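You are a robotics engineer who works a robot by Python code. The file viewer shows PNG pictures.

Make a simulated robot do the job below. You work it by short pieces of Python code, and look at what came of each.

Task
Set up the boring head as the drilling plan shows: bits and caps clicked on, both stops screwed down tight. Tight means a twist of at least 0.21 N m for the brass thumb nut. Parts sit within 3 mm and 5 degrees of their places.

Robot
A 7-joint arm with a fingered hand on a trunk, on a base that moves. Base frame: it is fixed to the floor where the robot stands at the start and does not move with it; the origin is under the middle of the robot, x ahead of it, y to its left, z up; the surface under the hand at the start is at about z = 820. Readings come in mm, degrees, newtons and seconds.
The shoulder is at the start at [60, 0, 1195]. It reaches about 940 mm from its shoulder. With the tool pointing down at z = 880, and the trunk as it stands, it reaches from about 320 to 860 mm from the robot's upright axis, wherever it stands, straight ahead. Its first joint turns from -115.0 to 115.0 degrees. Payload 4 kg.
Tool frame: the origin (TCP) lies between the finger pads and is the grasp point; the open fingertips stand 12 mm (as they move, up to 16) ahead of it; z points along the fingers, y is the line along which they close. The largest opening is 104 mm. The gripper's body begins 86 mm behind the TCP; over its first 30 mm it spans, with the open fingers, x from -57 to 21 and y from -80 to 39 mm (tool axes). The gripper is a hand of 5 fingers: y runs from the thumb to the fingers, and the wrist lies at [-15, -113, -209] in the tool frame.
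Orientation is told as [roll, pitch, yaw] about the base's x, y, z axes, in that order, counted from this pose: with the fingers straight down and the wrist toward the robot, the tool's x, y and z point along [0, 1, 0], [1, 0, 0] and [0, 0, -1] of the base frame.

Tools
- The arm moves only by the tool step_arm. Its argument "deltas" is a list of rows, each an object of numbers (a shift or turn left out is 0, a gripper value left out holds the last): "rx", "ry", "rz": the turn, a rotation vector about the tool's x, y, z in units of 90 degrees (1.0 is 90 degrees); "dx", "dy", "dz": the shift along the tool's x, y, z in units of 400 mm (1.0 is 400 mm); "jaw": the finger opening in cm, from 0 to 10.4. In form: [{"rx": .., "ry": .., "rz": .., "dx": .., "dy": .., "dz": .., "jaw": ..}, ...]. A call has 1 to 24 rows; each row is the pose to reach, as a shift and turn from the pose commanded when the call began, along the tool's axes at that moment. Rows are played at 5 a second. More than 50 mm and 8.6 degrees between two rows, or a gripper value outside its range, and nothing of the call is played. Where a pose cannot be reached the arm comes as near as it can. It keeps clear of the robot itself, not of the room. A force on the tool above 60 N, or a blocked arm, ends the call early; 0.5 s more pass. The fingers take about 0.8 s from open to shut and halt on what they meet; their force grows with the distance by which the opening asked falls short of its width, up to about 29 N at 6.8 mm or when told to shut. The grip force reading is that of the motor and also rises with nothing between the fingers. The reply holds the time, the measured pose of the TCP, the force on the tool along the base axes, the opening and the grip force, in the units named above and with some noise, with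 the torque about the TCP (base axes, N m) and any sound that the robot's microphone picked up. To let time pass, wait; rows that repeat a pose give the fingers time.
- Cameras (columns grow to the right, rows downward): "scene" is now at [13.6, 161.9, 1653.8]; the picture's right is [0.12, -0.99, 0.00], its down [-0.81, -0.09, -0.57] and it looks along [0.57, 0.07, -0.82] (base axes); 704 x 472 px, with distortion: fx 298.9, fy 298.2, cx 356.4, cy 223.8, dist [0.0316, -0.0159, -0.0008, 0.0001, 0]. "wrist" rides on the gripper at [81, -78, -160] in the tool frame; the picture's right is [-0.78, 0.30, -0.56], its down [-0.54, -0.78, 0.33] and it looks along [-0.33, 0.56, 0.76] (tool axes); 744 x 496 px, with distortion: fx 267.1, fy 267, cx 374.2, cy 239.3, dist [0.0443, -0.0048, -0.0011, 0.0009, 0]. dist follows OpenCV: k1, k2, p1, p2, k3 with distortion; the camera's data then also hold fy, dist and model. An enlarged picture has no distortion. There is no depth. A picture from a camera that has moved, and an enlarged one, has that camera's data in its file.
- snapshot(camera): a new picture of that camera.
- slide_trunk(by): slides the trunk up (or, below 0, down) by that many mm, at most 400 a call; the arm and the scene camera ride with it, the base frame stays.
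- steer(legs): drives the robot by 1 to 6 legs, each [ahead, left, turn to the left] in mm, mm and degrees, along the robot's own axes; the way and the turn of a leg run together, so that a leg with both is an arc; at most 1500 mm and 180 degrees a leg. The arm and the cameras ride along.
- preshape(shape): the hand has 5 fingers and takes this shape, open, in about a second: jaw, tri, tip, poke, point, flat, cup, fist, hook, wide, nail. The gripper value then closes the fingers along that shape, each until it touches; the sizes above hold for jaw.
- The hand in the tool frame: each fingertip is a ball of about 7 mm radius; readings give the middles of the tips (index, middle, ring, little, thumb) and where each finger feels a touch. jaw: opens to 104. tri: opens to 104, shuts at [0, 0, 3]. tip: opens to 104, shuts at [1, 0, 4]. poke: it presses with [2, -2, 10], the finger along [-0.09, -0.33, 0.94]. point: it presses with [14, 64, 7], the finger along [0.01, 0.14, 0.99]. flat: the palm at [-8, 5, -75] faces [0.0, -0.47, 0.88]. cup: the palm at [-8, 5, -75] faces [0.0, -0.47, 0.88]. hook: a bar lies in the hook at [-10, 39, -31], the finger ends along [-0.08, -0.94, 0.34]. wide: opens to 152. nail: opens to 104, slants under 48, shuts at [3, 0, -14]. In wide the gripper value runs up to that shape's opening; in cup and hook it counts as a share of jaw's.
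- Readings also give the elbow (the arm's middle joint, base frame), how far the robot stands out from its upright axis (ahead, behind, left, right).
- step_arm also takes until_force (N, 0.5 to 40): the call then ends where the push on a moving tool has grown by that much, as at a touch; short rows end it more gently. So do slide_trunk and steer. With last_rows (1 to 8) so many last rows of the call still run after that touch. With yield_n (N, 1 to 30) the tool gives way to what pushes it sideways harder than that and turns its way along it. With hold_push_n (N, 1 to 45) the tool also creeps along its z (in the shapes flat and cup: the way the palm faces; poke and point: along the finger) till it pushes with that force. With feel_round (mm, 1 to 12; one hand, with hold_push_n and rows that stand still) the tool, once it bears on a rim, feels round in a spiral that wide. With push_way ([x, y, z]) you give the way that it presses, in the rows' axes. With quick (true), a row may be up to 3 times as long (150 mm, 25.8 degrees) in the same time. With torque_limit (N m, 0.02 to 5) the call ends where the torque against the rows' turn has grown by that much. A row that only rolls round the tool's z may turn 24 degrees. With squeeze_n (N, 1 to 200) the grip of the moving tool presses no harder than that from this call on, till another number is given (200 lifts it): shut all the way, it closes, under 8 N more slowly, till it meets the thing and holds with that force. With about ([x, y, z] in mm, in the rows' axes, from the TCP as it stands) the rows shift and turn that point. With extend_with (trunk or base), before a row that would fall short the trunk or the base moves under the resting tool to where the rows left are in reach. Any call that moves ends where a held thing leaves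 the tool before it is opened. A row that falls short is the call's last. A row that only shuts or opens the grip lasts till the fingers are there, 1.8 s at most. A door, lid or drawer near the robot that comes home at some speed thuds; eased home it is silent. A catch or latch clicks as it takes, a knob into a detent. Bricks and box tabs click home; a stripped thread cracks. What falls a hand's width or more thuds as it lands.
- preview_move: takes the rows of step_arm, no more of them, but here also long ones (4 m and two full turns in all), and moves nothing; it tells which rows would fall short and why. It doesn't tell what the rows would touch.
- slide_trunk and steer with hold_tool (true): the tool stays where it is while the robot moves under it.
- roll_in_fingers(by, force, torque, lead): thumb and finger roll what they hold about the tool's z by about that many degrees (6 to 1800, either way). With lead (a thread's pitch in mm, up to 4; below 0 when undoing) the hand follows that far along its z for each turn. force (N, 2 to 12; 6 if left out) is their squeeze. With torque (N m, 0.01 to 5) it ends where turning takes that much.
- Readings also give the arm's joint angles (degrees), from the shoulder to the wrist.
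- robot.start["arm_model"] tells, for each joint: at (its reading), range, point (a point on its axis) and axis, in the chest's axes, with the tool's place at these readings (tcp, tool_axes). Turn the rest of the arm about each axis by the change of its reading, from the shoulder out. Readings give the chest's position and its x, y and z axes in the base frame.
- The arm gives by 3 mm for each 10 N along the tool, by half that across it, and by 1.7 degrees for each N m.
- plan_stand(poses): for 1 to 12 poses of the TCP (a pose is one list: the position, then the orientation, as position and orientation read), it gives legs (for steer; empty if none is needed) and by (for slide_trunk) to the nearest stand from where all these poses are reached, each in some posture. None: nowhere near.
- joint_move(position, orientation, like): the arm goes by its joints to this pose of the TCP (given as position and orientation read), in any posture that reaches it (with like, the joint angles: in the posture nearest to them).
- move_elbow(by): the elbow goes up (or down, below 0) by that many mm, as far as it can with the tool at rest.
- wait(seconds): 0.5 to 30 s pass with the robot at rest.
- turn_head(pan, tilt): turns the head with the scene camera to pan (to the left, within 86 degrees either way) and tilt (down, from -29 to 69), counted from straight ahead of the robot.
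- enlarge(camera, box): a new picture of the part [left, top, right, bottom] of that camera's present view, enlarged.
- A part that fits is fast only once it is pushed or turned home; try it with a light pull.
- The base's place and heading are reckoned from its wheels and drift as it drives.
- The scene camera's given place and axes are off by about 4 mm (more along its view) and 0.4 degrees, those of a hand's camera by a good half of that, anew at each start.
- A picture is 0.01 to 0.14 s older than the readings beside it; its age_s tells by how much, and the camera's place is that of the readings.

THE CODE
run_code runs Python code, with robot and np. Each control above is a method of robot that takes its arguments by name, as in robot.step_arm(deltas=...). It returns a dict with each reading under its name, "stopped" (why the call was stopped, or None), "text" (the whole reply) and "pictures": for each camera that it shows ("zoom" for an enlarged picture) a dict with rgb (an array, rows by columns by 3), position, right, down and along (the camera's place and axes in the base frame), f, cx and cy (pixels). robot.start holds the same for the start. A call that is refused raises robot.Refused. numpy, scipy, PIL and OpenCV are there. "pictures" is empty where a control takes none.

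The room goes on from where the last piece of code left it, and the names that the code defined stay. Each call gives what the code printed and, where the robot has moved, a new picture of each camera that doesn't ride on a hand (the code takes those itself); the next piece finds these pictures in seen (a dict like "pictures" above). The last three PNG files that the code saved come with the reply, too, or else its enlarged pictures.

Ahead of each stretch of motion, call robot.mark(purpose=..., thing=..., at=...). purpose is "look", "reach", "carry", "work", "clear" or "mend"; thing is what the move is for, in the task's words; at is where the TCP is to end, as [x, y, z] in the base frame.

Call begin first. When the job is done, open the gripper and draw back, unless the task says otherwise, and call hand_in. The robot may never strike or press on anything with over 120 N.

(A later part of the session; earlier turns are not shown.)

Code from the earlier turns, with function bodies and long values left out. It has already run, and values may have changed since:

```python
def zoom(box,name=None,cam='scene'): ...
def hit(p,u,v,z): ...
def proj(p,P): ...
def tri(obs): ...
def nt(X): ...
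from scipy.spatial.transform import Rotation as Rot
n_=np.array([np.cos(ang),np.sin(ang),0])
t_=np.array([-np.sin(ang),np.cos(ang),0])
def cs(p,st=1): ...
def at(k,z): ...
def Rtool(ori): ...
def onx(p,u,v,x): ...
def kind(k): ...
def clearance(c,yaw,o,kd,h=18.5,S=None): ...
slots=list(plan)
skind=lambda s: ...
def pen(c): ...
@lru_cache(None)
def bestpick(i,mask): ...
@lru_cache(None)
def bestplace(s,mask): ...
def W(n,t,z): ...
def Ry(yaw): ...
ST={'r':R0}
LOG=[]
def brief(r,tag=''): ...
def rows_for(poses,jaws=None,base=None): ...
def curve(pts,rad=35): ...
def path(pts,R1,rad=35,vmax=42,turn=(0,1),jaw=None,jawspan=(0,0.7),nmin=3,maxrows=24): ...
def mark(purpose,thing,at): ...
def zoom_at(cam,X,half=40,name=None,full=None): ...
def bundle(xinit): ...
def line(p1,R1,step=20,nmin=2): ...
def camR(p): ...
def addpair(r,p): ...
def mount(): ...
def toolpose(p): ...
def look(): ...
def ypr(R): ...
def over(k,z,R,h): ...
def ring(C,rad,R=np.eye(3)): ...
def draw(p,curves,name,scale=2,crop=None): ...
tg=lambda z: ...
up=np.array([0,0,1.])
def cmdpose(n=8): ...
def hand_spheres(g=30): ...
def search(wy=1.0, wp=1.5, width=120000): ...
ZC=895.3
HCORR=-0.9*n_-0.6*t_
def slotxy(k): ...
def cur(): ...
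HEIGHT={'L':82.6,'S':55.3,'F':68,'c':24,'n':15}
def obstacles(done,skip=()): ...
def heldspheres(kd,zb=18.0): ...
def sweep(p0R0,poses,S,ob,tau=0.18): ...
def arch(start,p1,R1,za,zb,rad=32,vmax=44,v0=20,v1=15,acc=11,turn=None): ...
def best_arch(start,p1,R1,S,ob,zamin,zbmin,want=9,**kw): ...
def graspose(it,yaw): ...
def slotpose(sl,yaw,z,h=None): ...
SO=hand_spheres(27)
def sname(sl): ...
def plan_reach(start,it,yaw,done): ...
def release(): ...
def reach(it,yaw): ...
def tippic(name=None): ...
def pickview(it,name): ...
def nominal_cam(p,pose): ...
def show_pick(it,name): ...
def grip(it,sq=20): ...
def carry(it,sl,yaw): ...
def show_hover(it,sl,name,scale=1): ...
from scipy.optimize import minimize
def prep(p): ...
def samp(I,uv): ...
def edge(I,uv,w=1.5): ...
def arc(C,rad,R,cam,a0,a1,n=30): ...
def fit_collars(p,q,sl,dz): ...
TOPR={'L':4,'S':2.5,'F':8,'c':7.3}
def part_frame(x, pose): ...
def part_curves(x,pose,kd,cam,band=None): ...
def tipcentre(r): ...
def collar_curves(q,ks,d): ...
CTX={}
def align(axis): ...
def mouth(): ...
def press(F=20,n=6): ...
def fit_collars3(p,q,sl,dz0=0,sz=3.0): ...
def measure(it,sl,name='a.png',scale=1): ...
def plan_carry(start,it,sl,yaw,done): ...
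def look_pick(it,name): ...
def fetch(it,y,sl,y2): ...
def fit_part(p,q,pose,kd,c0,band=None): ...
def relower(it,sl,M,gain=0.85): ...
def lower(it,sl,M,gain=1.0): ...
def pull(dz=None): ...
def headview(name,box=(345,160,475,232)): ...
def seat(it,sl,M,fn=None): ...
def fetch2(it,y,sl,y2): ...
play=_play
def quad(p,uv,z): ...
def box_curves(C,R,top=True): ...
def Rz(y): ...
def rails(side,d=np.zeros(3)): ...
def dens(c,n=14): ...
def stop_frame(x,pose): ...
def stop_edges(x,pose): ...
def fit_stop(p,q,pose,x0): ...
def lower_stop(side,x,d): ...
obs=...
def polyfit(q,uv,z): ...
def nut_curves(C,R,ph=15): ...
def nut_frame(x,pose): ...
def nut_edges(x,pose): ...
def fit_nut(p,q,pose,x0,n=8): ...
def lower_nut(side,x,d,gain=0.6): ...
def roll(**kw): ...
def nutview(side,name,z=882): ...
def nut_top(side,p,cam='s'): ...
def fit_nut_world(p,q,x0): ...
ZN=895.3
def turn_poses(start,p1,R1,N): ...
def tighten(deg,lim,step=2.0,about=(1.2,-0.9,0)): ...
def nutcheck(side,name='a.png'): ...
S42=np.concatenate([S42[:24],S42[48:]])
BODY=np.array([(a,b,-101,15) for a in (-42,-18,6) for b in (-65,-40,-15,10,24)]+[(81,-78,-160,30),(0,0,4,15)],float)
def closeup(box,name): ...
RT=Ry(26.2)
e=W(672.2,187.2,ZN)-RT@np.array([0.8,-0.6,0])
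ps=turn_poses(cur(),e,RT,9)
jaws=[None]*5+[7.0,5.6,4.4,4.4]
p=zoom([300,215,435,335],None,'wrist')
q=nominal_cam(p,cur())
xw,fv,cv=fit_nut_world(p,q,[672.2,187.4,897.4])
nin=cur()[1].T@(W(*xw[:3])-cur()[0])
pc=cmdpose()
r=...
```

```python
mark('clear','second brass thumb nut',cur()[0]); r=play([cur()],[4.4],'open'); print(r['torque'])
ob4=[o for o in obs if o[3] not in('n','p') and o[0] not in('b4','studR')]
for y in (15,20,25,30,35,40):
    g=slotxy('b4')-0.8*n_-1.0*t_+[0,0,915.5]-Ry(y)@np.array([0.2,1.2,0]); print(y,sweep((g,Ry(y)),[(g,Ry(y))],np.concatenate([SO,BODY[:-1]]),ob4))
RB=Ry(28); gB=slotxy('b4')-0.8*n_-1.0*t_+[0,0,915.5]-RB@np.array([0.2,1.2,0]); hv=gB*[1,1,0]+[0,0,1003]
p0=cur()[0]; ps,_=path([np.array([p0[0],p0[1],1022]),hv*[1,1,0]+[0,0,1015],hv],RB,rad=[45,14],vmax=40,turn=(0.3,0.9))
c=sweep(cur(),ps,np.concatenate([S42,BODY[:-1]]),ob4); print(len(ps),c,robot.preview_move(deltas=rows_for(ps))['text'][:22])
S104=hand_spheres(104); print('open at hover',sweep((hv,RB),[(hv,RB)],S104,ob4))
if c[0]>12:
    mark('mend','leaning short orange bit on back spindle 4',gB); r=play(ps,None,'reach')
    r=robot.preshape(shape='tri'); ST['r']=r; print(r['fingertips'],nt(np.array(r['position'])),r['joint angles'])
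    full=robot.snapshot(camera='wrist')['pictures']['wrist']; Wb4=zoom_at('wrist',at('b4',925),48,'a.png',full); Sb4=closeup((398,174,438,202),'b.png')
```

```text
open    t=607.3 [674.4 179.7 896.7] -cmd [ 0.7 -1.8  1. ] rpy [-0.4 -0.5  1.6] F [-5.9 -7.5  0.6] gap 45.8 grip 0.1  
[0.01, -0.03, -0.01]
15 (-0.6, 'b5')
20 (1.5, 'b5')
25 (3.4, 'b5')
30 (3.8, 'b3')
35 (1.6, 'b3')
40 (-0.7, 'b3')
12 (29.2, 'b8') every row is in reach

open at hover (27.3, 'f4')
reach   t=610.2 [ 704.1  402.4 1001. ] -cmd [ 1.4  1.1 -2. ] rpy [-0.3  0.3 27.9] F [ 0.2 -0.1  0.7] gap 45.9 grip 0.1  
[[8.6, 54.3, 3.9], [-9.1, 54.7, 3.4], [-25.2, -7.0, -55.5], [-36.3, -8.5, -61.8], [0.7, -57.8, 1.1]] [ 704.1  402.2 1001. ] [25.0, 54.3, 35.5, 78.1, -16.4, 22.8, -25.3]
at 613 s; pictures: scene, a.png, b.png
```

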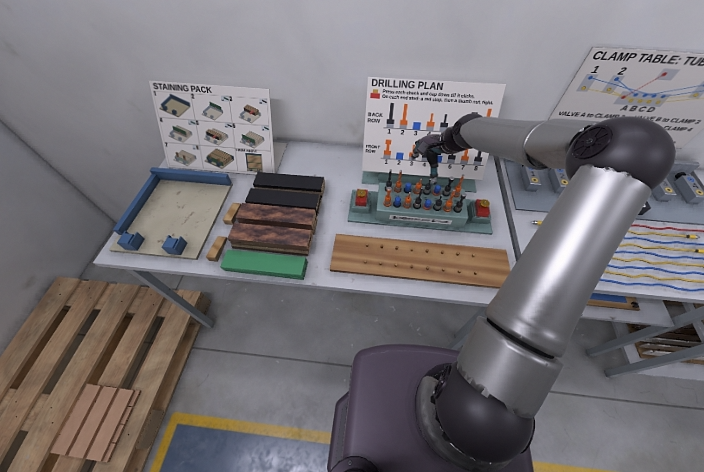

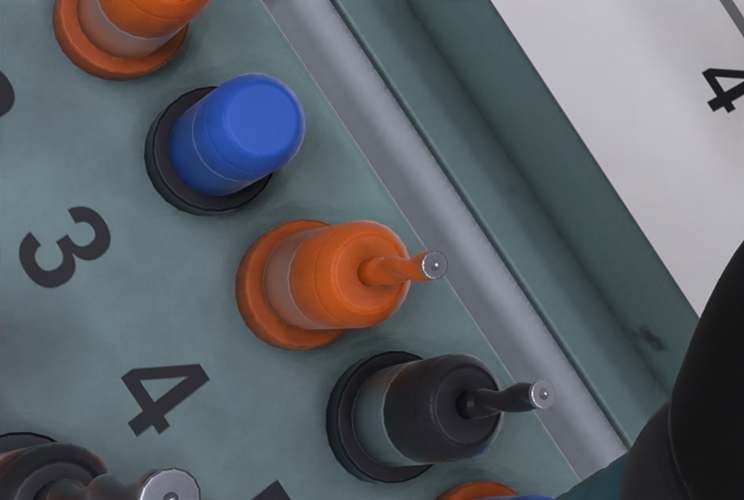

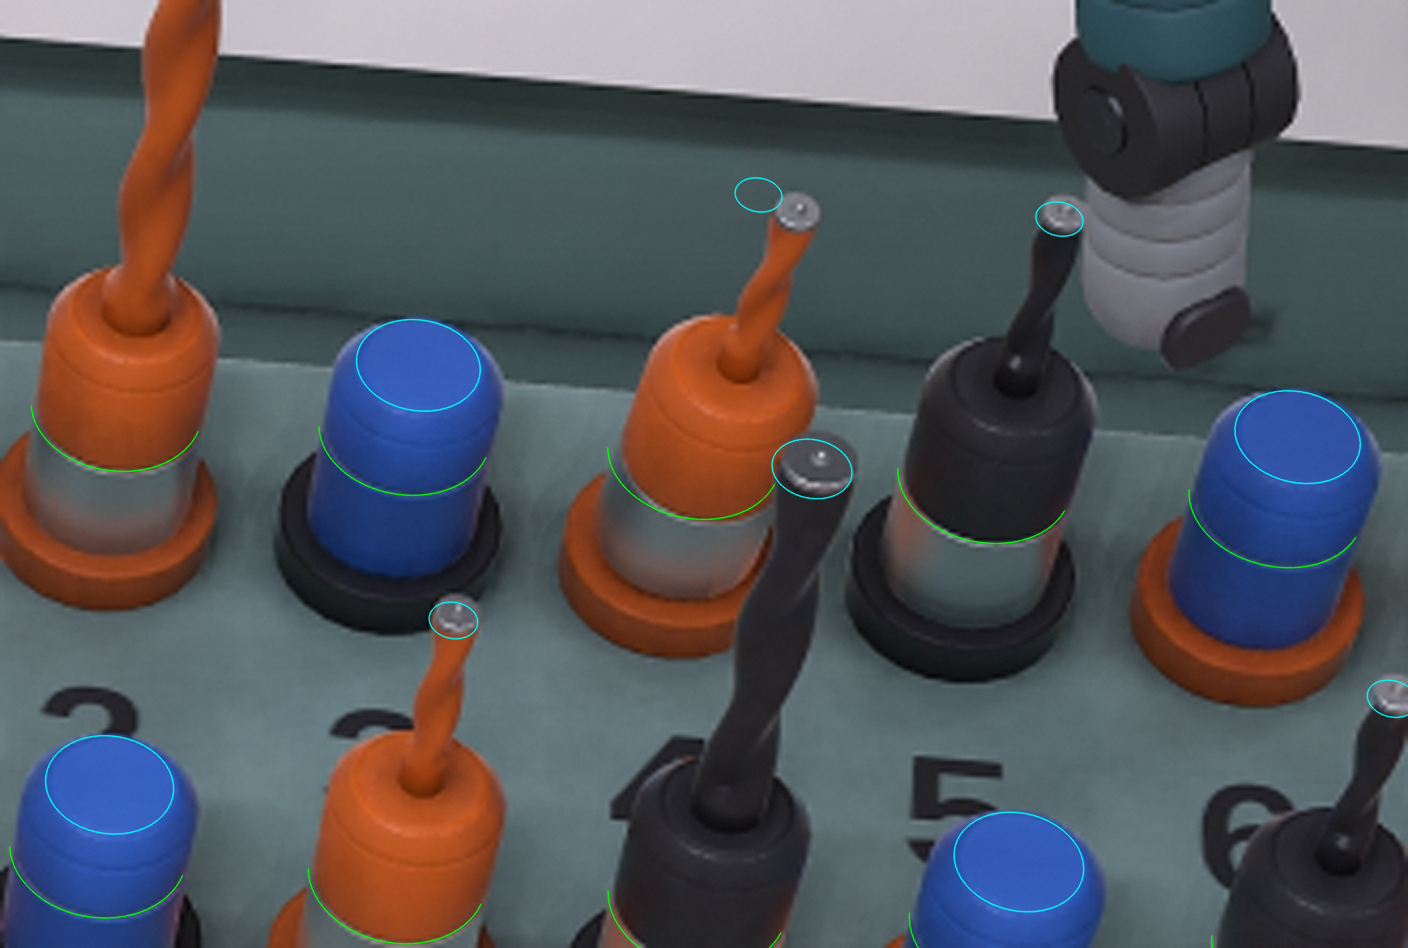

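```python
qw=nominal_cam(Wb4,(np.array(ST['r']['position']),Rtool(ST['r']['orientation']))); qs=cs(Sb4)
A4,e4=tri([(qw,434,265),(qs,797/2,212/2)]); A5,e5=tri([(qw,541,394),(qs,1061/2,213/2)]); print(nt(A4),e4,nt(A5),e5,'diff from upright',nt(A4-A5-32*t_))
for zz in (951.5,952.3):
    print(zz,nt(hit(qw,434,265,zz)-hit(qw,541,394,951.5)-32*t_),nt(hit(qs,797/2,212/2,zz)-hit(qs,1061/2,213/2,951.5)-32*t_))
SB=np.concatenate([hand_spheres(25)+[0,1,0,0],BODY[:-1]])
for y in (22,25,28,31):
    for lean in (0,4,8):
        R=Ry(y)@Rot.from_euler('y',-lean,degrees=True).as_matrix()
        g=slotxy('b4')-0.8*n_-1.0*t_+[0,0,916.5]-R@np.array([0.2,1.2,0]); print(y,lean,nt(-R[:,2]*10),sweep((g,R),[(g,R)],SB,ob4),sweep((g,R),[(g,R)],SB,[o for o in ob4 if o[0]=='b5']))
```

```text
[702.4 400.2 952.1] 0.5619651226860499 [706.2 371.8 951.1] 0.44402455440135713 diff from upright [-3.8 -3.6  1. ]
951.5 [-3.2 -3.7  0. ] [-3.  -3.9  0. ]
952.3 [-3.6 -3.5  0.8] [-3.8 -3.7  0.8]
22 0 [ 0.  0. 10.] (2.7, 'b5') (2.7, 'b5')
22 4 [-0.3  0.6 10. ] (4.2, 'b5') (4.2, 'b5')
22 8 [-0.5  1.3  9.9] (3.7, 'f4') (6.1, 'b5')
25 0 [ 0.  0. 10.] (3.9, 'b5') (3.9, 'b5')
25 4 [-0.3  0.6 10. ] (5.2, 'b5') (5.2, 'b5')
25 8 [-0.6  1.3  9.9] (3.9, 'f4') (6.9, 'b5')
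28 0 [ 0.  0. 10.] (4.4, 'b3') (5.1, 'b5')
28 4 [-0.3  0.6 10. ] (4.2, 'b3') (6.3, 'b5')
28 8 [-0.7  1.2  9.9] (3.8, 'b3') (7.8, 'b5')
31 0 [ 0.  0. 10.] (3.1, 'b3') (6.3, 'b5')
31 4 [-0.4  0.6 10. ] (2.9, 'b3') (7.5, 'b5')
31 8 [-0.7  1.2  9.9] (2.5, 'b3') (8.8, 'b5')
at 613 s; pictures: none, as the robot has not moved
```

```python
RB=Ry(26.5)@Rot.from_euler('y',-3,degrees=True).as_matrix()
cB=slotxy('b4')+0.3*n_-1.15*n_-1.1*t_
gB=cB+[0,0,916.3]-RB@np.array([0.2,1.2,0])
ps=line(gB+26*up,RB,18); jaws=[7.0,4.5]+[2.5]*(len(ps)-2); print(len(ps))
mark('mend','leaning short orange bit on back spindle 4',gB); r=play(ps,jaws,'down'); print(r['fingertips'],r['joint angles'])
p=zoom([295,205,455,335],None,'wrist'); q=nominal_cam(p,cur()); dz=-(r['position'][2]+toolpose(p)[0][2]-2*cur()[0][2])/3
d,cv,fc=fit_collars3(p,q,'b4',dz,0.6); print(nt(d),fc,nt(toolpose(p)[0]-cur()[0]))
draw(q,[(c,(0,255,0)) for c in cv],'a.png',1); zoom([398,160,452,205],'b.png');
```

```text
5
down    t=614.5 [701.4 402.8 942.2] -cmd [-1.2  1.5 -0.1] rpy [-3.  -0.2 26.5] F [ 0.5  0.  -0.4] gap 25.8 grip 0.1  
[[8.1, 17.5, 3.0], [-8.6, 17.3, 3.1], [-25.3, -7.0, -57.1], [-36.0, -7.5, -63.0], [0.4, -13.3, 0.9]] [20.4, 58.2, 28.7, 79.8, -18.5, 13.4, -22.4]
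[ 0.4 -0.4  0.2] -90.57654525671367 [1.8 0.9 0.4]
at 614 s; pictures: scene, a.png, b.png
```

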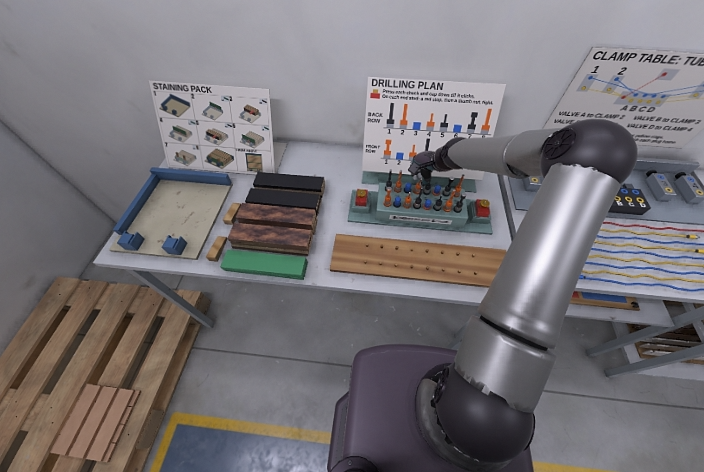

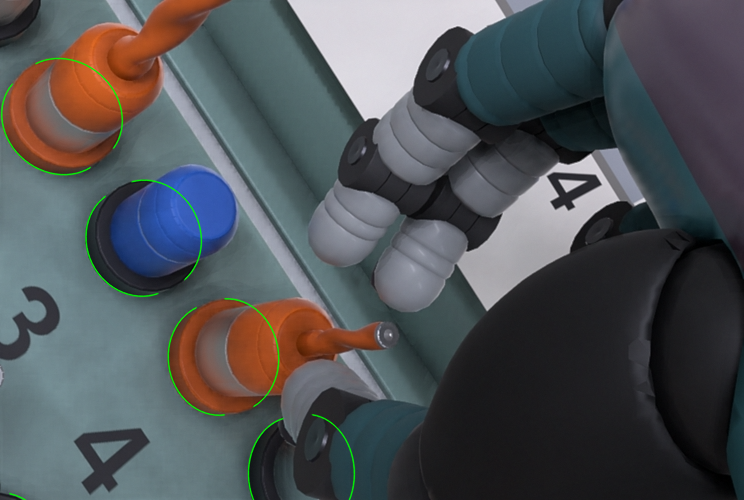

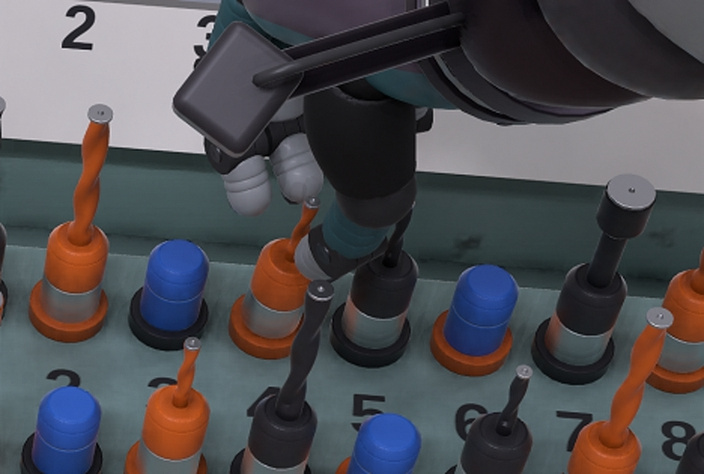

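```python
r=play([(gB+24*up,RB),(gB+22*up,RB),(gB+21*up,RB)],[2.9]*3,'widen'); print(r['fingertips'],[l for l in r['text'].split('\n') if l.startswith('touch')])
zoom([295,205,455,335],'a.png','wrist'); zoom([398,160,452,205],'b.png');
```

```text
widen   t=615.4 [703.  403.8 938.4] -cmd [0.4 2.5 1.1] rpy [-3.  -0.2 26.5] F [ 0.3 -0.3 -0.1] gap 29.1 grip 0.0  
[[9.9, 21.0, 3.9], [-9.3, 22.8, 4.6], [-25.1, -7.3, -55.9], [-36.1, -7.4, -61.4], [0.4, -22.0, 3.1]] []
at 615 s; pictures: scene, a.png, b.png
```

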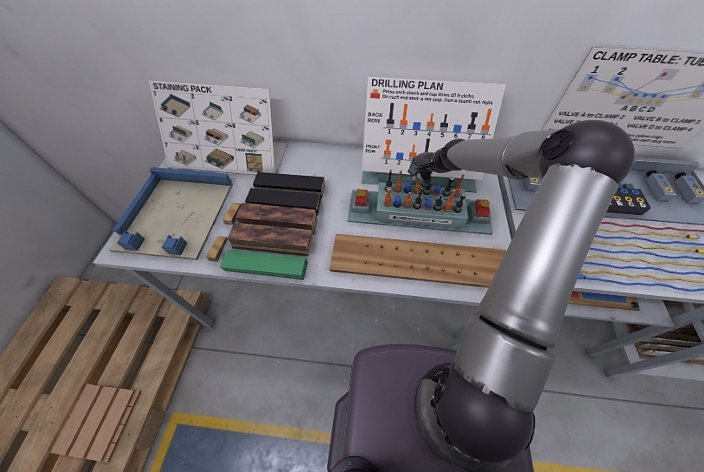

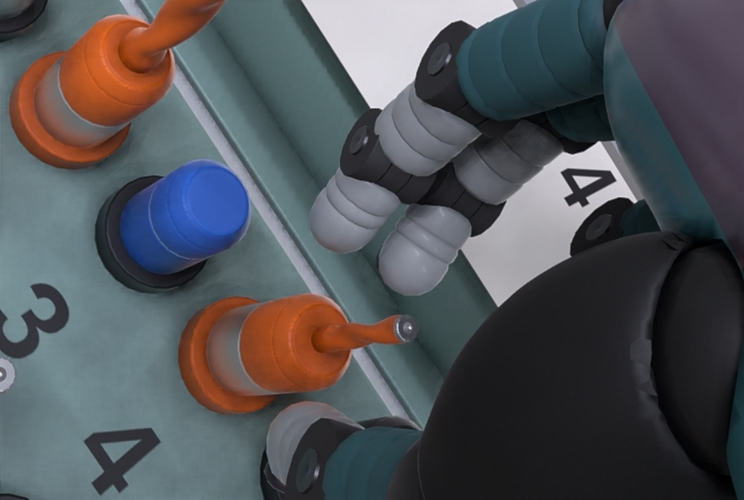

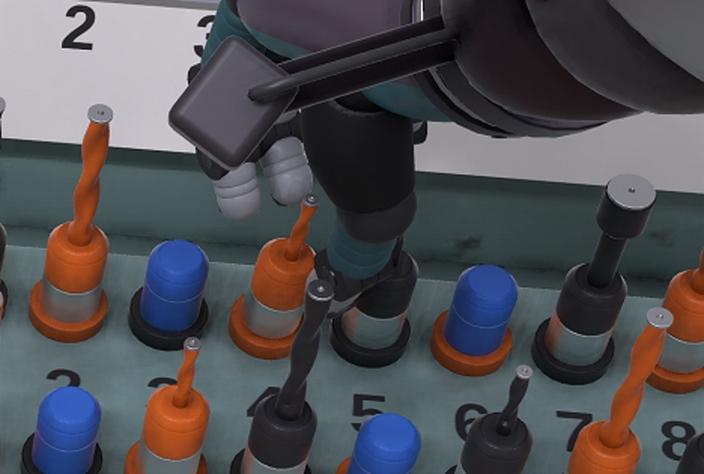

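```python
gB2=gB-0.7*t_
r=play([(gB2+z*up,RB) for z in (18,14,10,6,3,1,0,0)],None,'down',until_force=3.5); print(r['fingertips'],[l for l in r['text'].split('\n') if l.startswith('touch')],r['joint angles'])
p=zoom([295,205,455,335],None,'wrist'); q=nominal_cam(p,cur()); dz=-(r['position'][2]+toolpose(p)[0][2]-2*cur()[0][2])/3
d,cv,fc=fit_collars3(p,q,'b4',dz,0.6); print(nt(d),fc,'chuck in tool',cur()[1].T@(slotxy('b4')+d-1.15*n_-1.1*t_+[0,0,913]-cur()[0]))
draw(q,[(c,(0,255,0)) for c in cv],'a.png',1); zoom([398,165,452,210],'b.png');
```

```text
down    t=617.2 [703.2 402.4 915. ] -cmd [ 0.6  1.8 -1.3] rpy [-3.  -0.2 26.5] F [-0.  -0.7 -0.1] gap 29.1 grip 0.1  
[[9.9, 21.0, 3.9], [-9.3, 22.8, 4.6], [-25.1, -7.3, -55.9], [-36.1, -7.4, -61.4], [0.4, -22.0, 3.1]] [] [19.8, 61.3, 27.8, 79.0, -19.0, 11.0, -22.8]
[-0.4 -0.5  1.4] -90.94338133923755 chuck in tool [0.81 0.69 1.83]
at 617 s; pictures: scene, a.png, b.png
```

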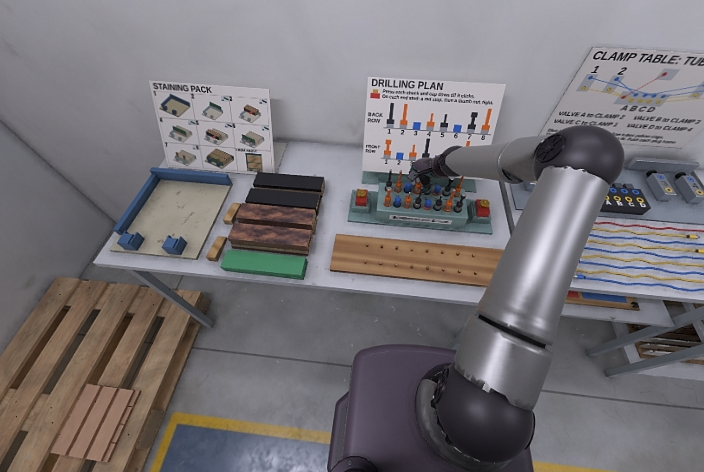

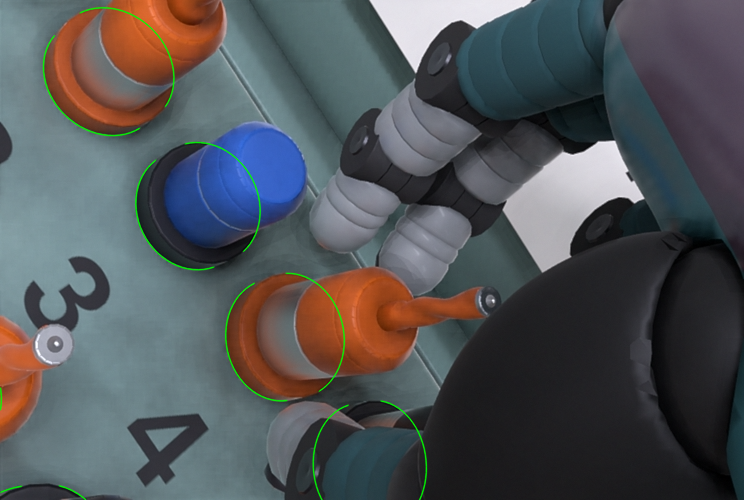

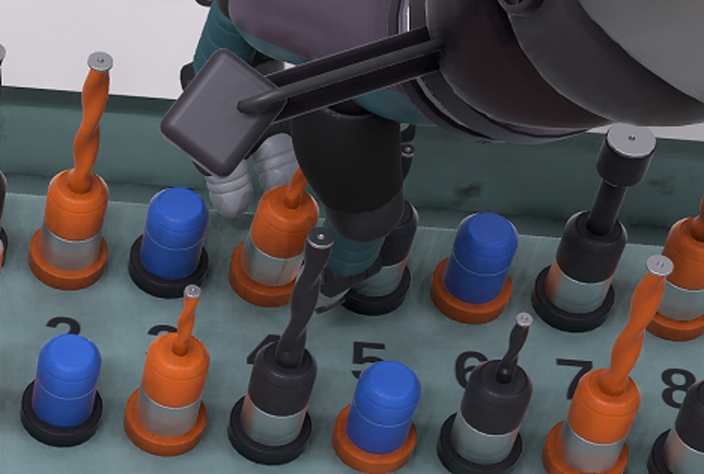

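```python
r=grip('OS1',14)
p0,Ra=cur(); mark('mend','try the short orange bit with a light pull',p0+4*up)
r=play([(p0+z*up,Ra) for z in (2,3.5,4,4,4)],None,'pull'); print(r['fingertips'],r['force'],[l for l in r['text'].split('\n') if l.startswith('touch')])
M=measure('OS1','b4',scale=1); B,R=part_frame(M['x'],cur()); print('axis',nt(R[:,2]*57.3)); zoom([398,165,452,210],'b.png');
```

```text
grip    t=618.4 [703.3 402.2 915.1] -cmd [ 0.7  1.6 -1.2] rpy [-3.  -0.2 26.5] F [0.1 0.  0.2] gap 11.3 grip 8.0  
   tips [[8.4, 14.0, 4.8], [-8.3, 12.0, 4.4], [-0.2, -13.5, 2.8]] ['touch: [[6.8, 10.5, 5.4], [-4.6, 7.6, 3.6], -, -, [1.4, -8.3, 3.1]]']
pull    t=619.7 [702.4 402.3 918.2] -cmd [-0.2  1.7 -2.1] rpy [-3.  -0.2 26.5] F [ 1.1  0.3 -6.4] gap 10.3 grip 13.8  
[[8.6, 13.7, 4.0], [-9.3, 11.4, 3.7], [-25.0, -4.5, -65.1], [-37.3, -4.0, -70.3], [0.0, -11.5, 2.6]] [0.7, -0.7, -7.7] ['touch: [[7.0, 10.1, 4.7], [-4.9, 7.6, 3.2], -, -, [1.1, -7.5, 3.5]]']
   collars off [ 0.1 -0.4  3.1] (1.9, -86) tips centre [0.94 2.52] part [ 1.88  2.04  1.09 -2.55  0.57] score -41.6 bottom-pin [  0.3  -0.4 898.3]
axis [-4.1  2.5 57.1]
at 620 s; pictures: scene, a.png, b.png
```

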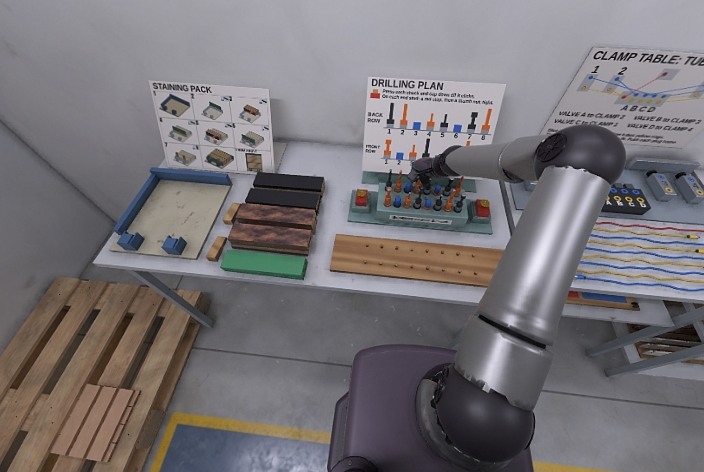

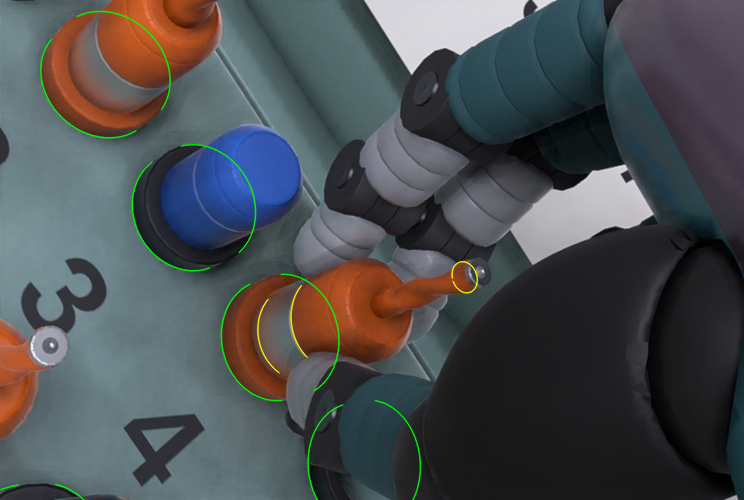

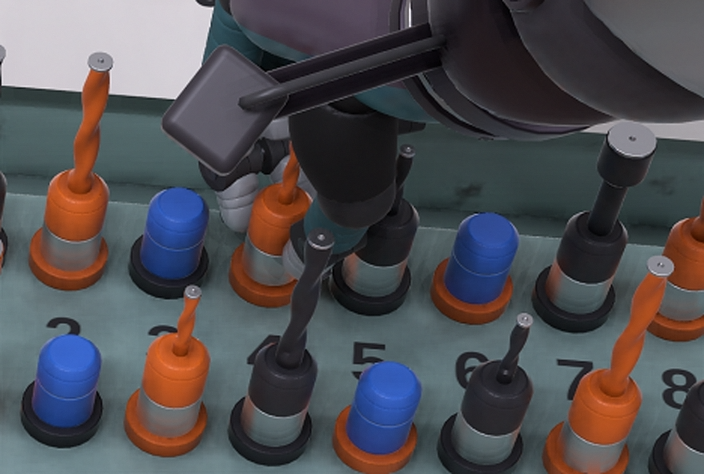

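```python
q=M['q']; d=M['d']; print('top off axis',nt(hit(q,478,272,951.5+d[2])-slotxy('b4')-d),'b2/b3 ref',nt(hit(q,262,163,ZC+25.4+d[2])-slotxy('b3')-d))
CTX.update(it='OS1',sl='b4',b=np.array([0.9,2.3,18.6]))
p0,Ra=cur(); mark('mend','press the short orange bit home again',p0-6*up)
way=[float(v) for v in Ra.T@(-up)]
r=play([(p0,Ra)]*7,None,'press',hold_push_n=15,push_way=way); print(r['text'])
p=zoom([295,205,455,335],'a.png','wrist'); zoom([398,165,452,210],'b.png');
```

```text
top off axis [  1.2   0.3 951.5] b2/b3 ref [ -0.8   1.3 920.7]
press   t=621.3 [706.1 402.  908.8] -cmd [3.7 0.8 6. ] rpy [-3.2 -0.5 26.3] F [-1.8 -1.3  8.3] gap 10.7 grip 13.8  
time: 621.3
position: [808.8, 78.1, 908.8]
orientation: [-3.2, -0.5, 2.2]
force: [-2.9, 0.2, 10.0]
mean force: [-2.18, -0.4, 8.3]
torque: [0.04, -0.04, -0.03]
finger_gap: 10.7
grip_force: 13.8
shape: tri
fingertips: [[8.0, 13.0, 4.1], [-9.2, 9.0, 1.3], [-24.8, -3.8, -66.8], [-37.3, -4.0, -70.3], [-1.0, -13.0, 2.8]]
touch: [[7.0, 8.6, 3.6], [-4.7, 5.3, 1.7], -, -, [-0.6, -8.2, 1.9]]
joint angles: [19.5, 62.4, 27.6, 78.4, -19.1, 10.2, -22.9]
elbow: [433.1, 100.1, 1354.0]
joints allow a turn about the tool's z of: [150.0, -90.0]
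trunk travel left (down, up): [-773.0, 217.0]
robot x, y, heading: [156.8, 336.6, -24.5]
stands out: [751.0, 276.0, 276.0, 276.0]
chest position: [158.8, 336.5, 1193.6]
chest axes: [[0.9107, -0.413, -0.0009], [0.413, 0.9107, -0.0001], [0.0009, -0.0003, 1.0]]
head pan, tilt: [6.6, 55.0]
at 621 s; pictures: scene, a.png, b.png
```

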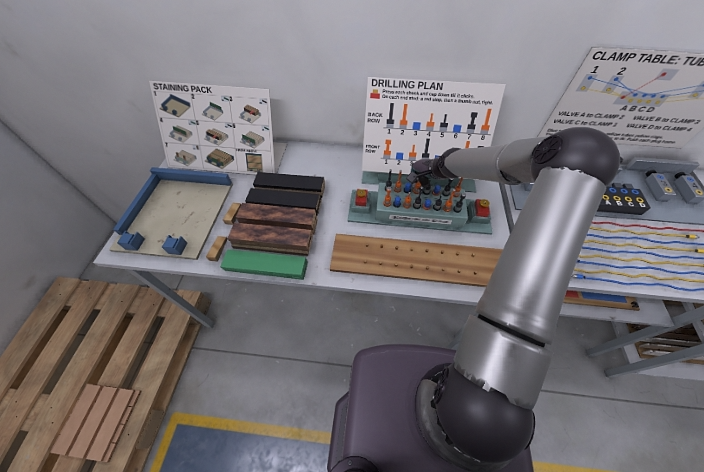

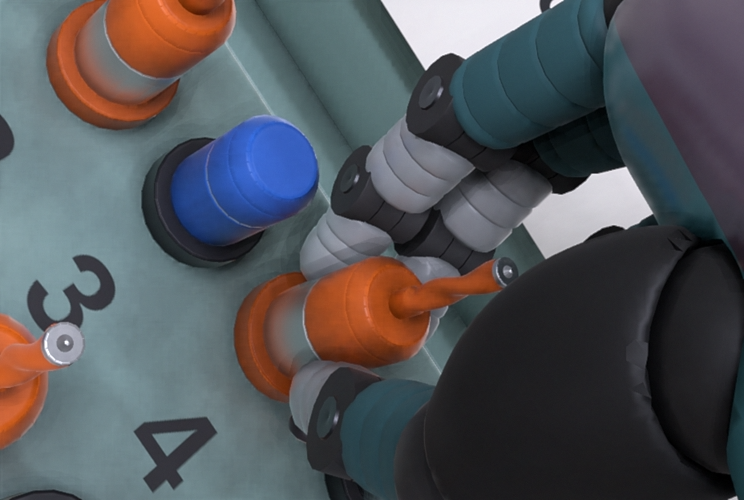

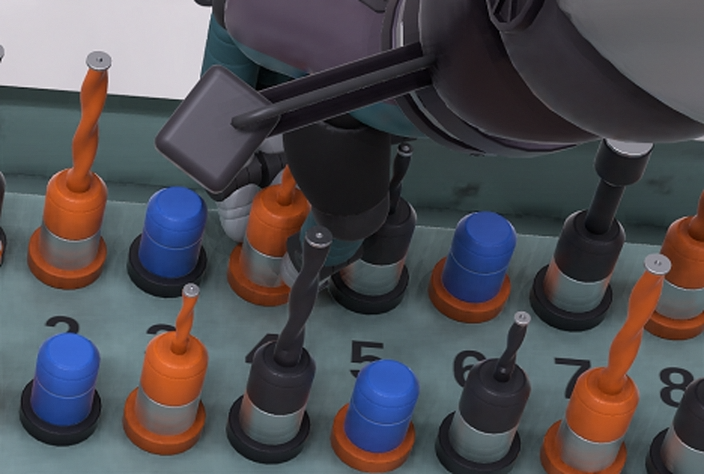

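```python
p0,Ra=cur(); print(nt(p0)); tg_=W(703.5,401.6,0)
mark('mend','pull the short orange bit to test its catch',tg_+[0,0,917])
zs=[907,910.5,913,915,916.5,917.5,917.5,917.5]
r=play([(tg_+[0,0,z],Ra) for z in zs],None,'pull',squeeze_n=20); print(r['force'],r['fingertips'],[l for l in r['text'].split('\n') if l.startswith(('touch','heard'))])
p=zoom([295,205,455,335],'a.png','wrist'); zoom([398,165,452,210],'b.png');
```

```text
[702.4 401.3 902.8]
pull    t=623.0 [704.  400.7 914.4] -cmd [ 0.5 -0.9 -3.1] rpy [-3.   0.  26.5] F [ 0.8 -2.4 -4.6] gap 8.2 grip 20.1  
[-0.5, -2.7, -4.9] [[8.5, 13.8, 4.0], [-9.0, 8.0, 3.0], [-24.8, -3.8, -66.8], [-37.3, -4.0, -70.3], [-0.4, -10.5, 1.5]] ['touch: [[8.1, 10.8, 2.7], [-5.3, 5.7, 2.7], -, -, [-0.2, -5.3, 1.0]]']
at 623 s; pictures: scene, a.png, b.png
```

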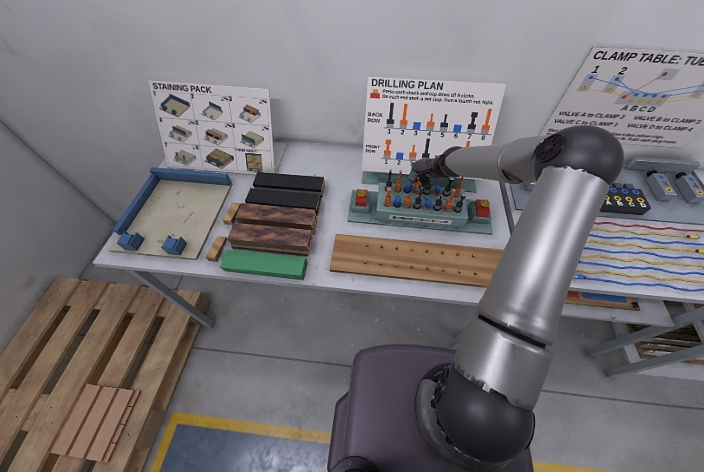

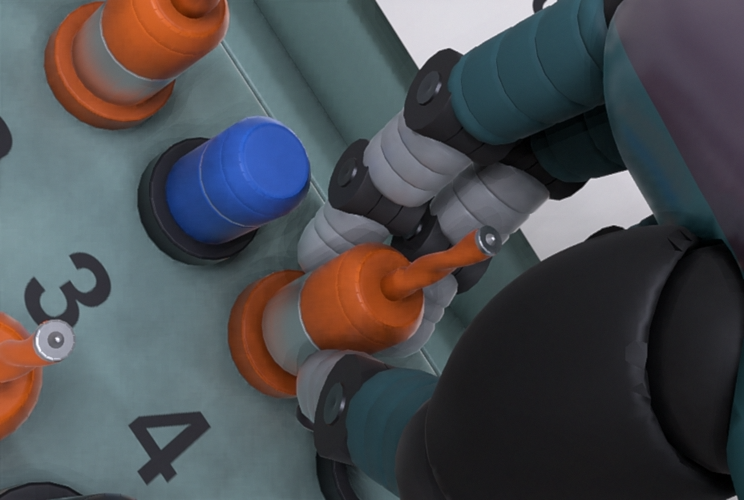

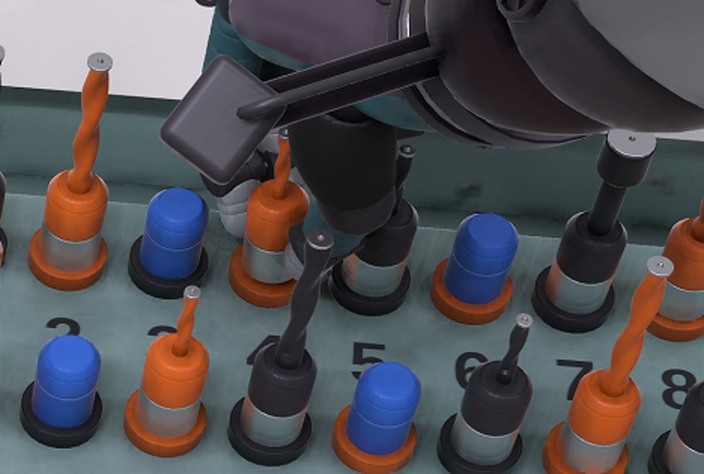

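```python
p0,Ra=cur(); tg_=W(703.6,401.0,0); mark('mend','lift the short orange bit clear of its pin',tg_+[0,0,928])
r=play([(tg_+[0,0,z],Ra) for z in (920,923,926,928,928.5)],None,'lift',squeeze_n=17); print(r['force'],r['fingertips'],[l for l in r['text'].split('\n') if l.startswith(('touch','heard'))])
p=zoom([295,205,455,335],'a.png','wrist'); Sz=zoom([398,160,452,205],'b.png'); Wz=p
for l in LOG:
    if l[0] in('press','pull') and 216<l[1]['time']<219 or 251<l[1]['time']<254:
        rr=l[1]; sl='b3' if rr['time']<230 else 'b4'; F=np.array(rr['force']); Q=np.array(rr['torque'])+np.cross((np.array(rr['position'])-slotxy(sl)-[0,0,ZC+0.8])/1000,F); print(l[0],sl,'F',nt(F),'moment at seat',np.round([Q@n_,Q@t_],3))
```

```text
lift    t=624.6 [703.4 401.5 928.7] -cmd [-0.2  0.5  0.2] rpy [-3.  -0.1 26.5] F [ 1.1  0.  -1.2] gap 10.3 grip 13.6 ['heard: pop'] 
[1.0, -0.4, -1.2] [[8.5, 13.8, 4.0], [-9.0, 8.8, 3.0], [-24.8, -3.8, -66.8], [-37.3, -4.0, -70.3], [-0.3, -11.4, 2.0]] ['touch: [[8.3, 10.8, 2.3], [-4.0, 6.8, 2.1], -, -, [0.9, -6.2, 2.9]]', 'heard: pop']
press b3 F [ 4.3 -9.6  8.3] moment at seat [ 0.08 -0.07]
pull b3 F [  7.9 -11.1  -5.7] moment at seat [0.23 0.06]
press b4 F [-4.2  0.5 14.1] moment at seat [ 0.02 -0.03]
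pull b4 F [ 6.9  8.1 -3.7] moment at seat [-0.24  0.16]
at 625 s; pictures: scene, a.png, b.png
```

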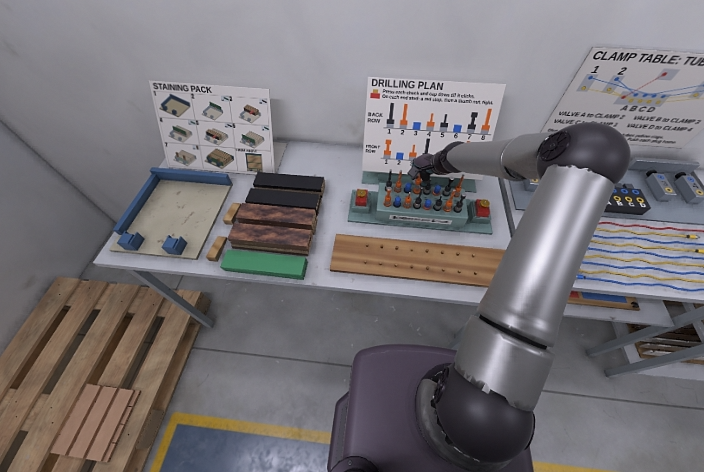

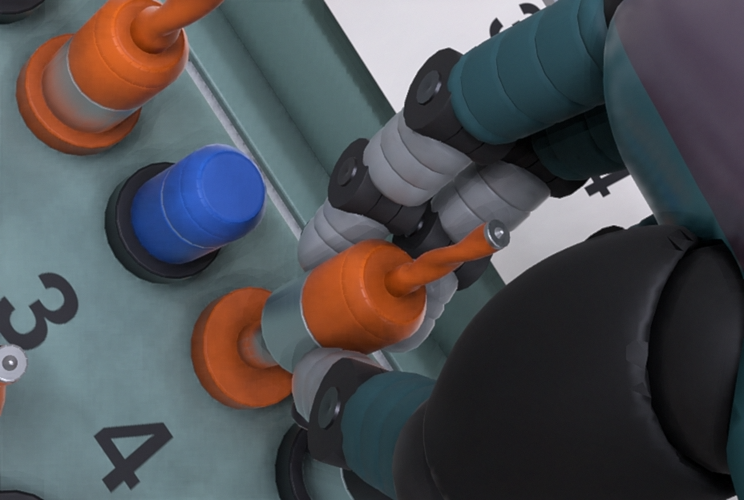

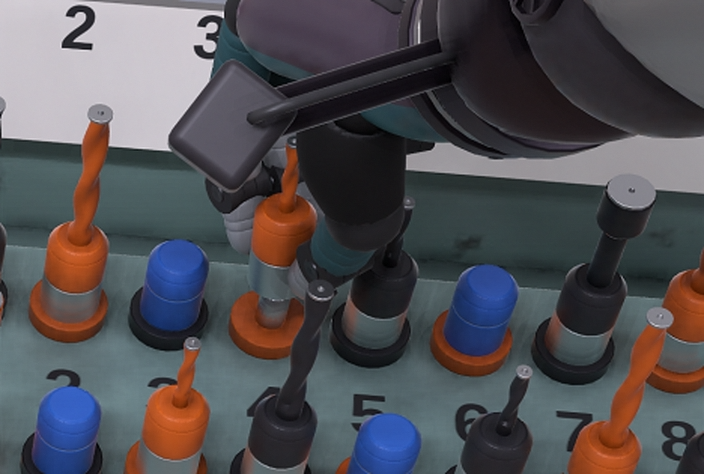

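```python
print([(l[0],l[1]['time'],x) for l in LOG for x in l[1]['text'].split('\n') if x.startswith('heard') and 'snap' not in x], sum('snap' in l[1]['text'] for l in LOG))
kd='S'; q=nominal_cam(Wz,cur()); r=ST['r']; dz=-(r['position'][2]+toolpose(Wz)[0][2]-2*cur()[0][2])/3
d,cv,fc=fit_collars3(Wz,q,'b4',dz,0.6); c0=tipcentre(r); print(nt(d),fc,c0)
I=prep(Wz); res_=[]
for HG in (11.5,12.5,13.5,14.5,15.5):
    f=lambda x:-sum(edge(I,proj(q,c)).sum() for c in part_curves(x,cur(),kd,q['position']))+0.5*np.sum((x[:2]-c0)**2)/0.8**2+0.5*x[4]**2/0.2**2
    G=sorted([(f(np.array([c0[0]+u,c0[1]+v,a,b,0])),c0[0]+u,c0[1]+v,a,b) for u in(-.6,0.6) for v in (-.6,0.6) for a in np.arange(-6,9.1,1) for b in np.arange(-3,12.1,1)])
    s=min((minimize(f,list(g[1:])+[0],method='Nelder-Mead',options=dict(xatol=0.03,fatol=0.01,initial_simplex=np.array(list(g[1:])+[0])+np.vstack([np.zeros(5),np.eye(5)*0.4]))) for g in G[:6]),key=lambda s:s.fun)
    B,R=part_frame(s.x,cur()); top=B+R[:,2]*55.3-d
    print(HG,s.x,round(s.fun,1),'bottom-pin',nt(B-slotxy('b4')-d),'axis',nt(R[:,2]*57.3),'top in scene',proj(cs(Sz),top-HCORR*0.5)[0]); res_.append((s.fun,HG,s.x))
_,HG,x=min(res_,key=lambda t:t[0]); B,R=part_frame(x,cur())
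draw(q,[(c,(0,255,0)) for c in cv]+[(c,(255,255,0)) for c in part_curves(x,cur(),kd,q['position'])],'a.png',2)
qs=cs(Sz); Bs=B-d-HCORR*0.5
draw(qs,[(arc(Bs+R[:,2]*h,9.5,R,qs['position'],-90,90),(0,255,0)) for h in (0.3,14.25)]+[(ring(Bs+R[:,2]*55.3,2.5,R),(0,255,255)),(ring(at('b4',ZC)+HCORR*0.5,12.4),(255,255,0))],'b.png',4,(200,110,380,380));
```

```text
[('lift', 624.6, 'heard: pop')] 16
[-0.1  0.2  0.2] -91.64241358715918 [2.39 2.07]
11.5 [4.27 1.09 1.36 2.84 0.18] -43.9 bottom-pin [ -1.7   1.1 916.4] axis [ 0.6  5.1 57.1] top in scene [290.77 151.29]
12.5 [ 3.92  1.56 -1.56  6.24  0.06] -56.9 bottom-pin [ -1.8   1.1 915.6] axis [ 4.9  4.  56.9] top in scene [293.69 144.11]
13.5 [ 3.51  2.06 -1.92  6.64  0.02] -57.8 bottom-pin [ -1.4   0.9 914.6] axis [ 5.4  3.9 56.9] top in scene [294.21 144.2 ]
14.5 [ 3.08  2.55 -2.24  7.03 -0.03] -57.8 bottom-pin [ -0.9   0.7 913.7] axis [ 5.9  3.8 56.9] top in scene [294.71 144.32]
15.5 [ 2.63  3.07 -2.58  7.45 -0.06] -56.6 bottom-pin [ -0.5   0.5 912.8] axis [ 6.4  3.7 56.8] top in scene [295.2  144.42]
at 625 s; pictures: a.png, b.png
```

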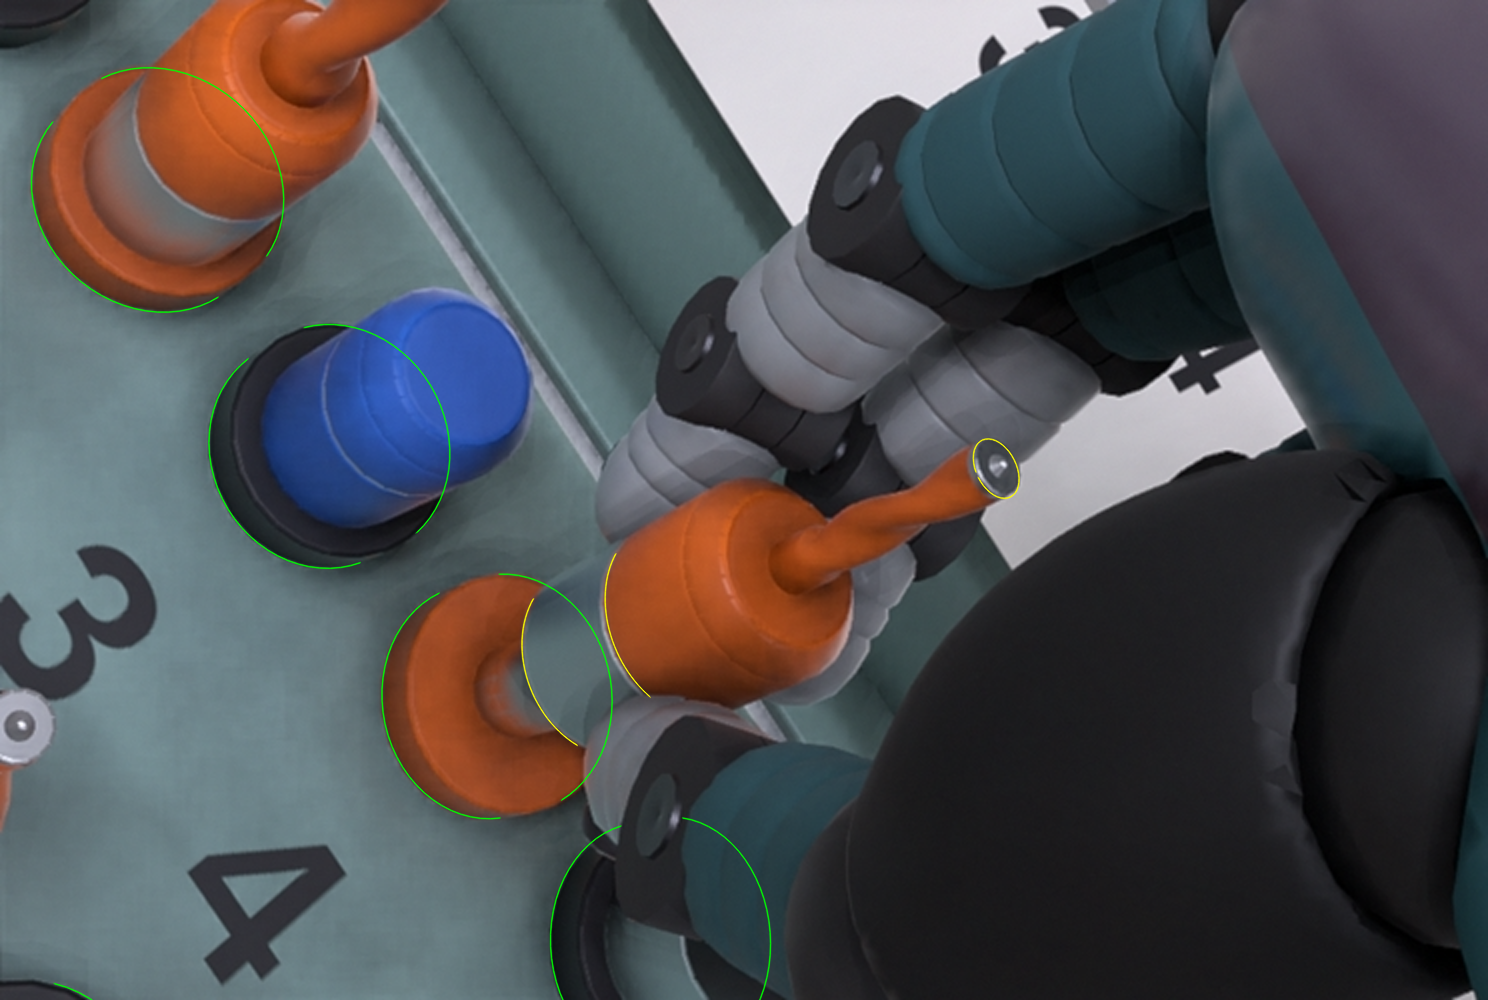

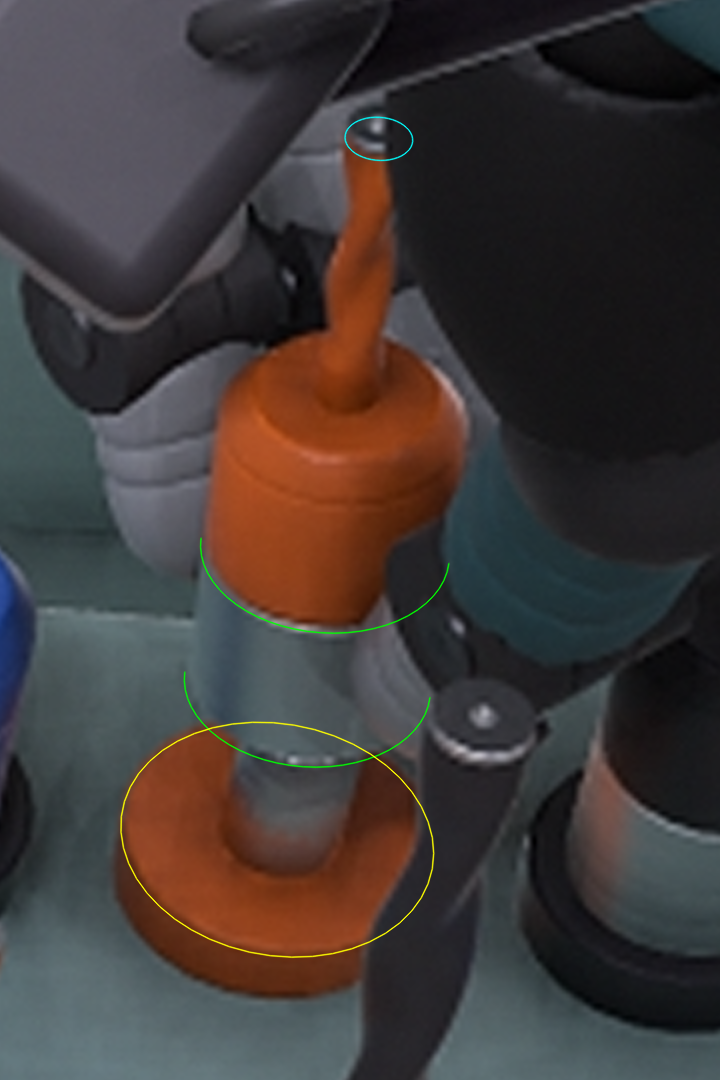

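```python
HG=15.2; xin=np.array([2.45,2.75,-1.8,7.4,0]); pose0=cur(); B,R=part_frame(xin,pose0); b=pose0[1].T@(B-pose0[0]); print(nt(B-slotxy('b4')-d),nt(R[:,2]*57.3))
SCl=np.concatenate([hand_spheres(13)+[0,1,0,0],BODY[:-1]]); SOp=np.concatenate([hand_spheres(23)+[0,1,0,0],BODY[:-1]])
def endpose(gain,dyaw,z=ZC+0.8):
    Rn=Rot.from_euler('z',dyaw,degrees=True).as_matrix()@Rot.from_rotvec(align(R[:,2]).as_rotvec()*gain).as_matrix()@pose0[1]
    return slotxy('b4')+[0,0,z]-Rn@b,Rn
for gain in (0.4,0.6,0.8,1.0):
    for dyaw in (0,4,8,12):
        e=endpose(gain,dyaw); print(gain,dyaw,'closed',[sweep(e,[e],SCl,[o for o in ob4 if o[0]==k])[0] for k in ('b5','b3','f4','f5')],'open',[sweep(e,[e],SOp,[o for o in ob4 if o[0]==k])[0] for k in ('b5','b3','f4')])
e=(np.array([*W(706.1,402,908.8)]),pose0[1]); print('as in the last press',sweep(e,[e],SCl,[o for o in ob4 if o[0]=='b5']))
```

```text
[ -0.6   0.  913.1] [ 6.   4.3 56.8]
0.4 0 closed [0.9, 4.7, 5.5, 20.6] open [0.9, 5.8, 5.5]
0.4 4 closed [2.5, 3.2, 7.5, 20.6] open [2.5, 4.1, 7.5]
0.4 8 closed [4.0, 1.7, 9.8, 20.9] open [4.0, 2.4, 9.8]
0.4 12 closed [4.8, 0.2, 12.3, 21.3] open [4.8, 0.7, 12.3]
0.6 0 closed [-0.5, 4.7, 4.4, 19.5] open [-0.5, 5.7, 4.4]
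0.6 4 closed [1.0, 3.2, 6.7, 19.5] open [1.0, 4.1, 6.7]
0.6 8 closed [2.6, 1.9, 9.3, 19.8] open [2.6, 2.4, 9.3]
0.6 12 closed [4.1, 0.5, 11.9, 20.3] open [4.1, 0.8, 11.9]
0.8 0 closed [-1.9, 4.7, 3.5, 18.4] open [-1.9, 5.7, 3.5]
0.8 4 closed [-0.4, 3.3, 6.1, 18.4] open [-0.4, 4.1, 6.1]
0.8 8 closed [1.2, 2.0, 8.8, 18.7] open [1.2, 2.5, 8.8]
0.8 12 closed [2.7, 0.7, 11.7, 19.2] open [2.7, 0.9, 11.7]
1.0 0 closed [-3.2, 4.7, 2.6, 17.3] open [-3.2, 5.6, 2.6]
1.0 4 closed [-1.9, 3.4, 5.4, 17.3] open [-1.9, 4.1, 5.4]
1.0 8 closed [-0.3, 2.1, 8.4, 17.6] open [-0.3, 2.5, 8.4]
1.0 12 closed [1.3, 0.9, 11.6, 18.2] open [1.3, 1.0, 11.6]
as in the last press (4.8, 'b5')
at 625 s; pictures: none, as the robot has not moved
```

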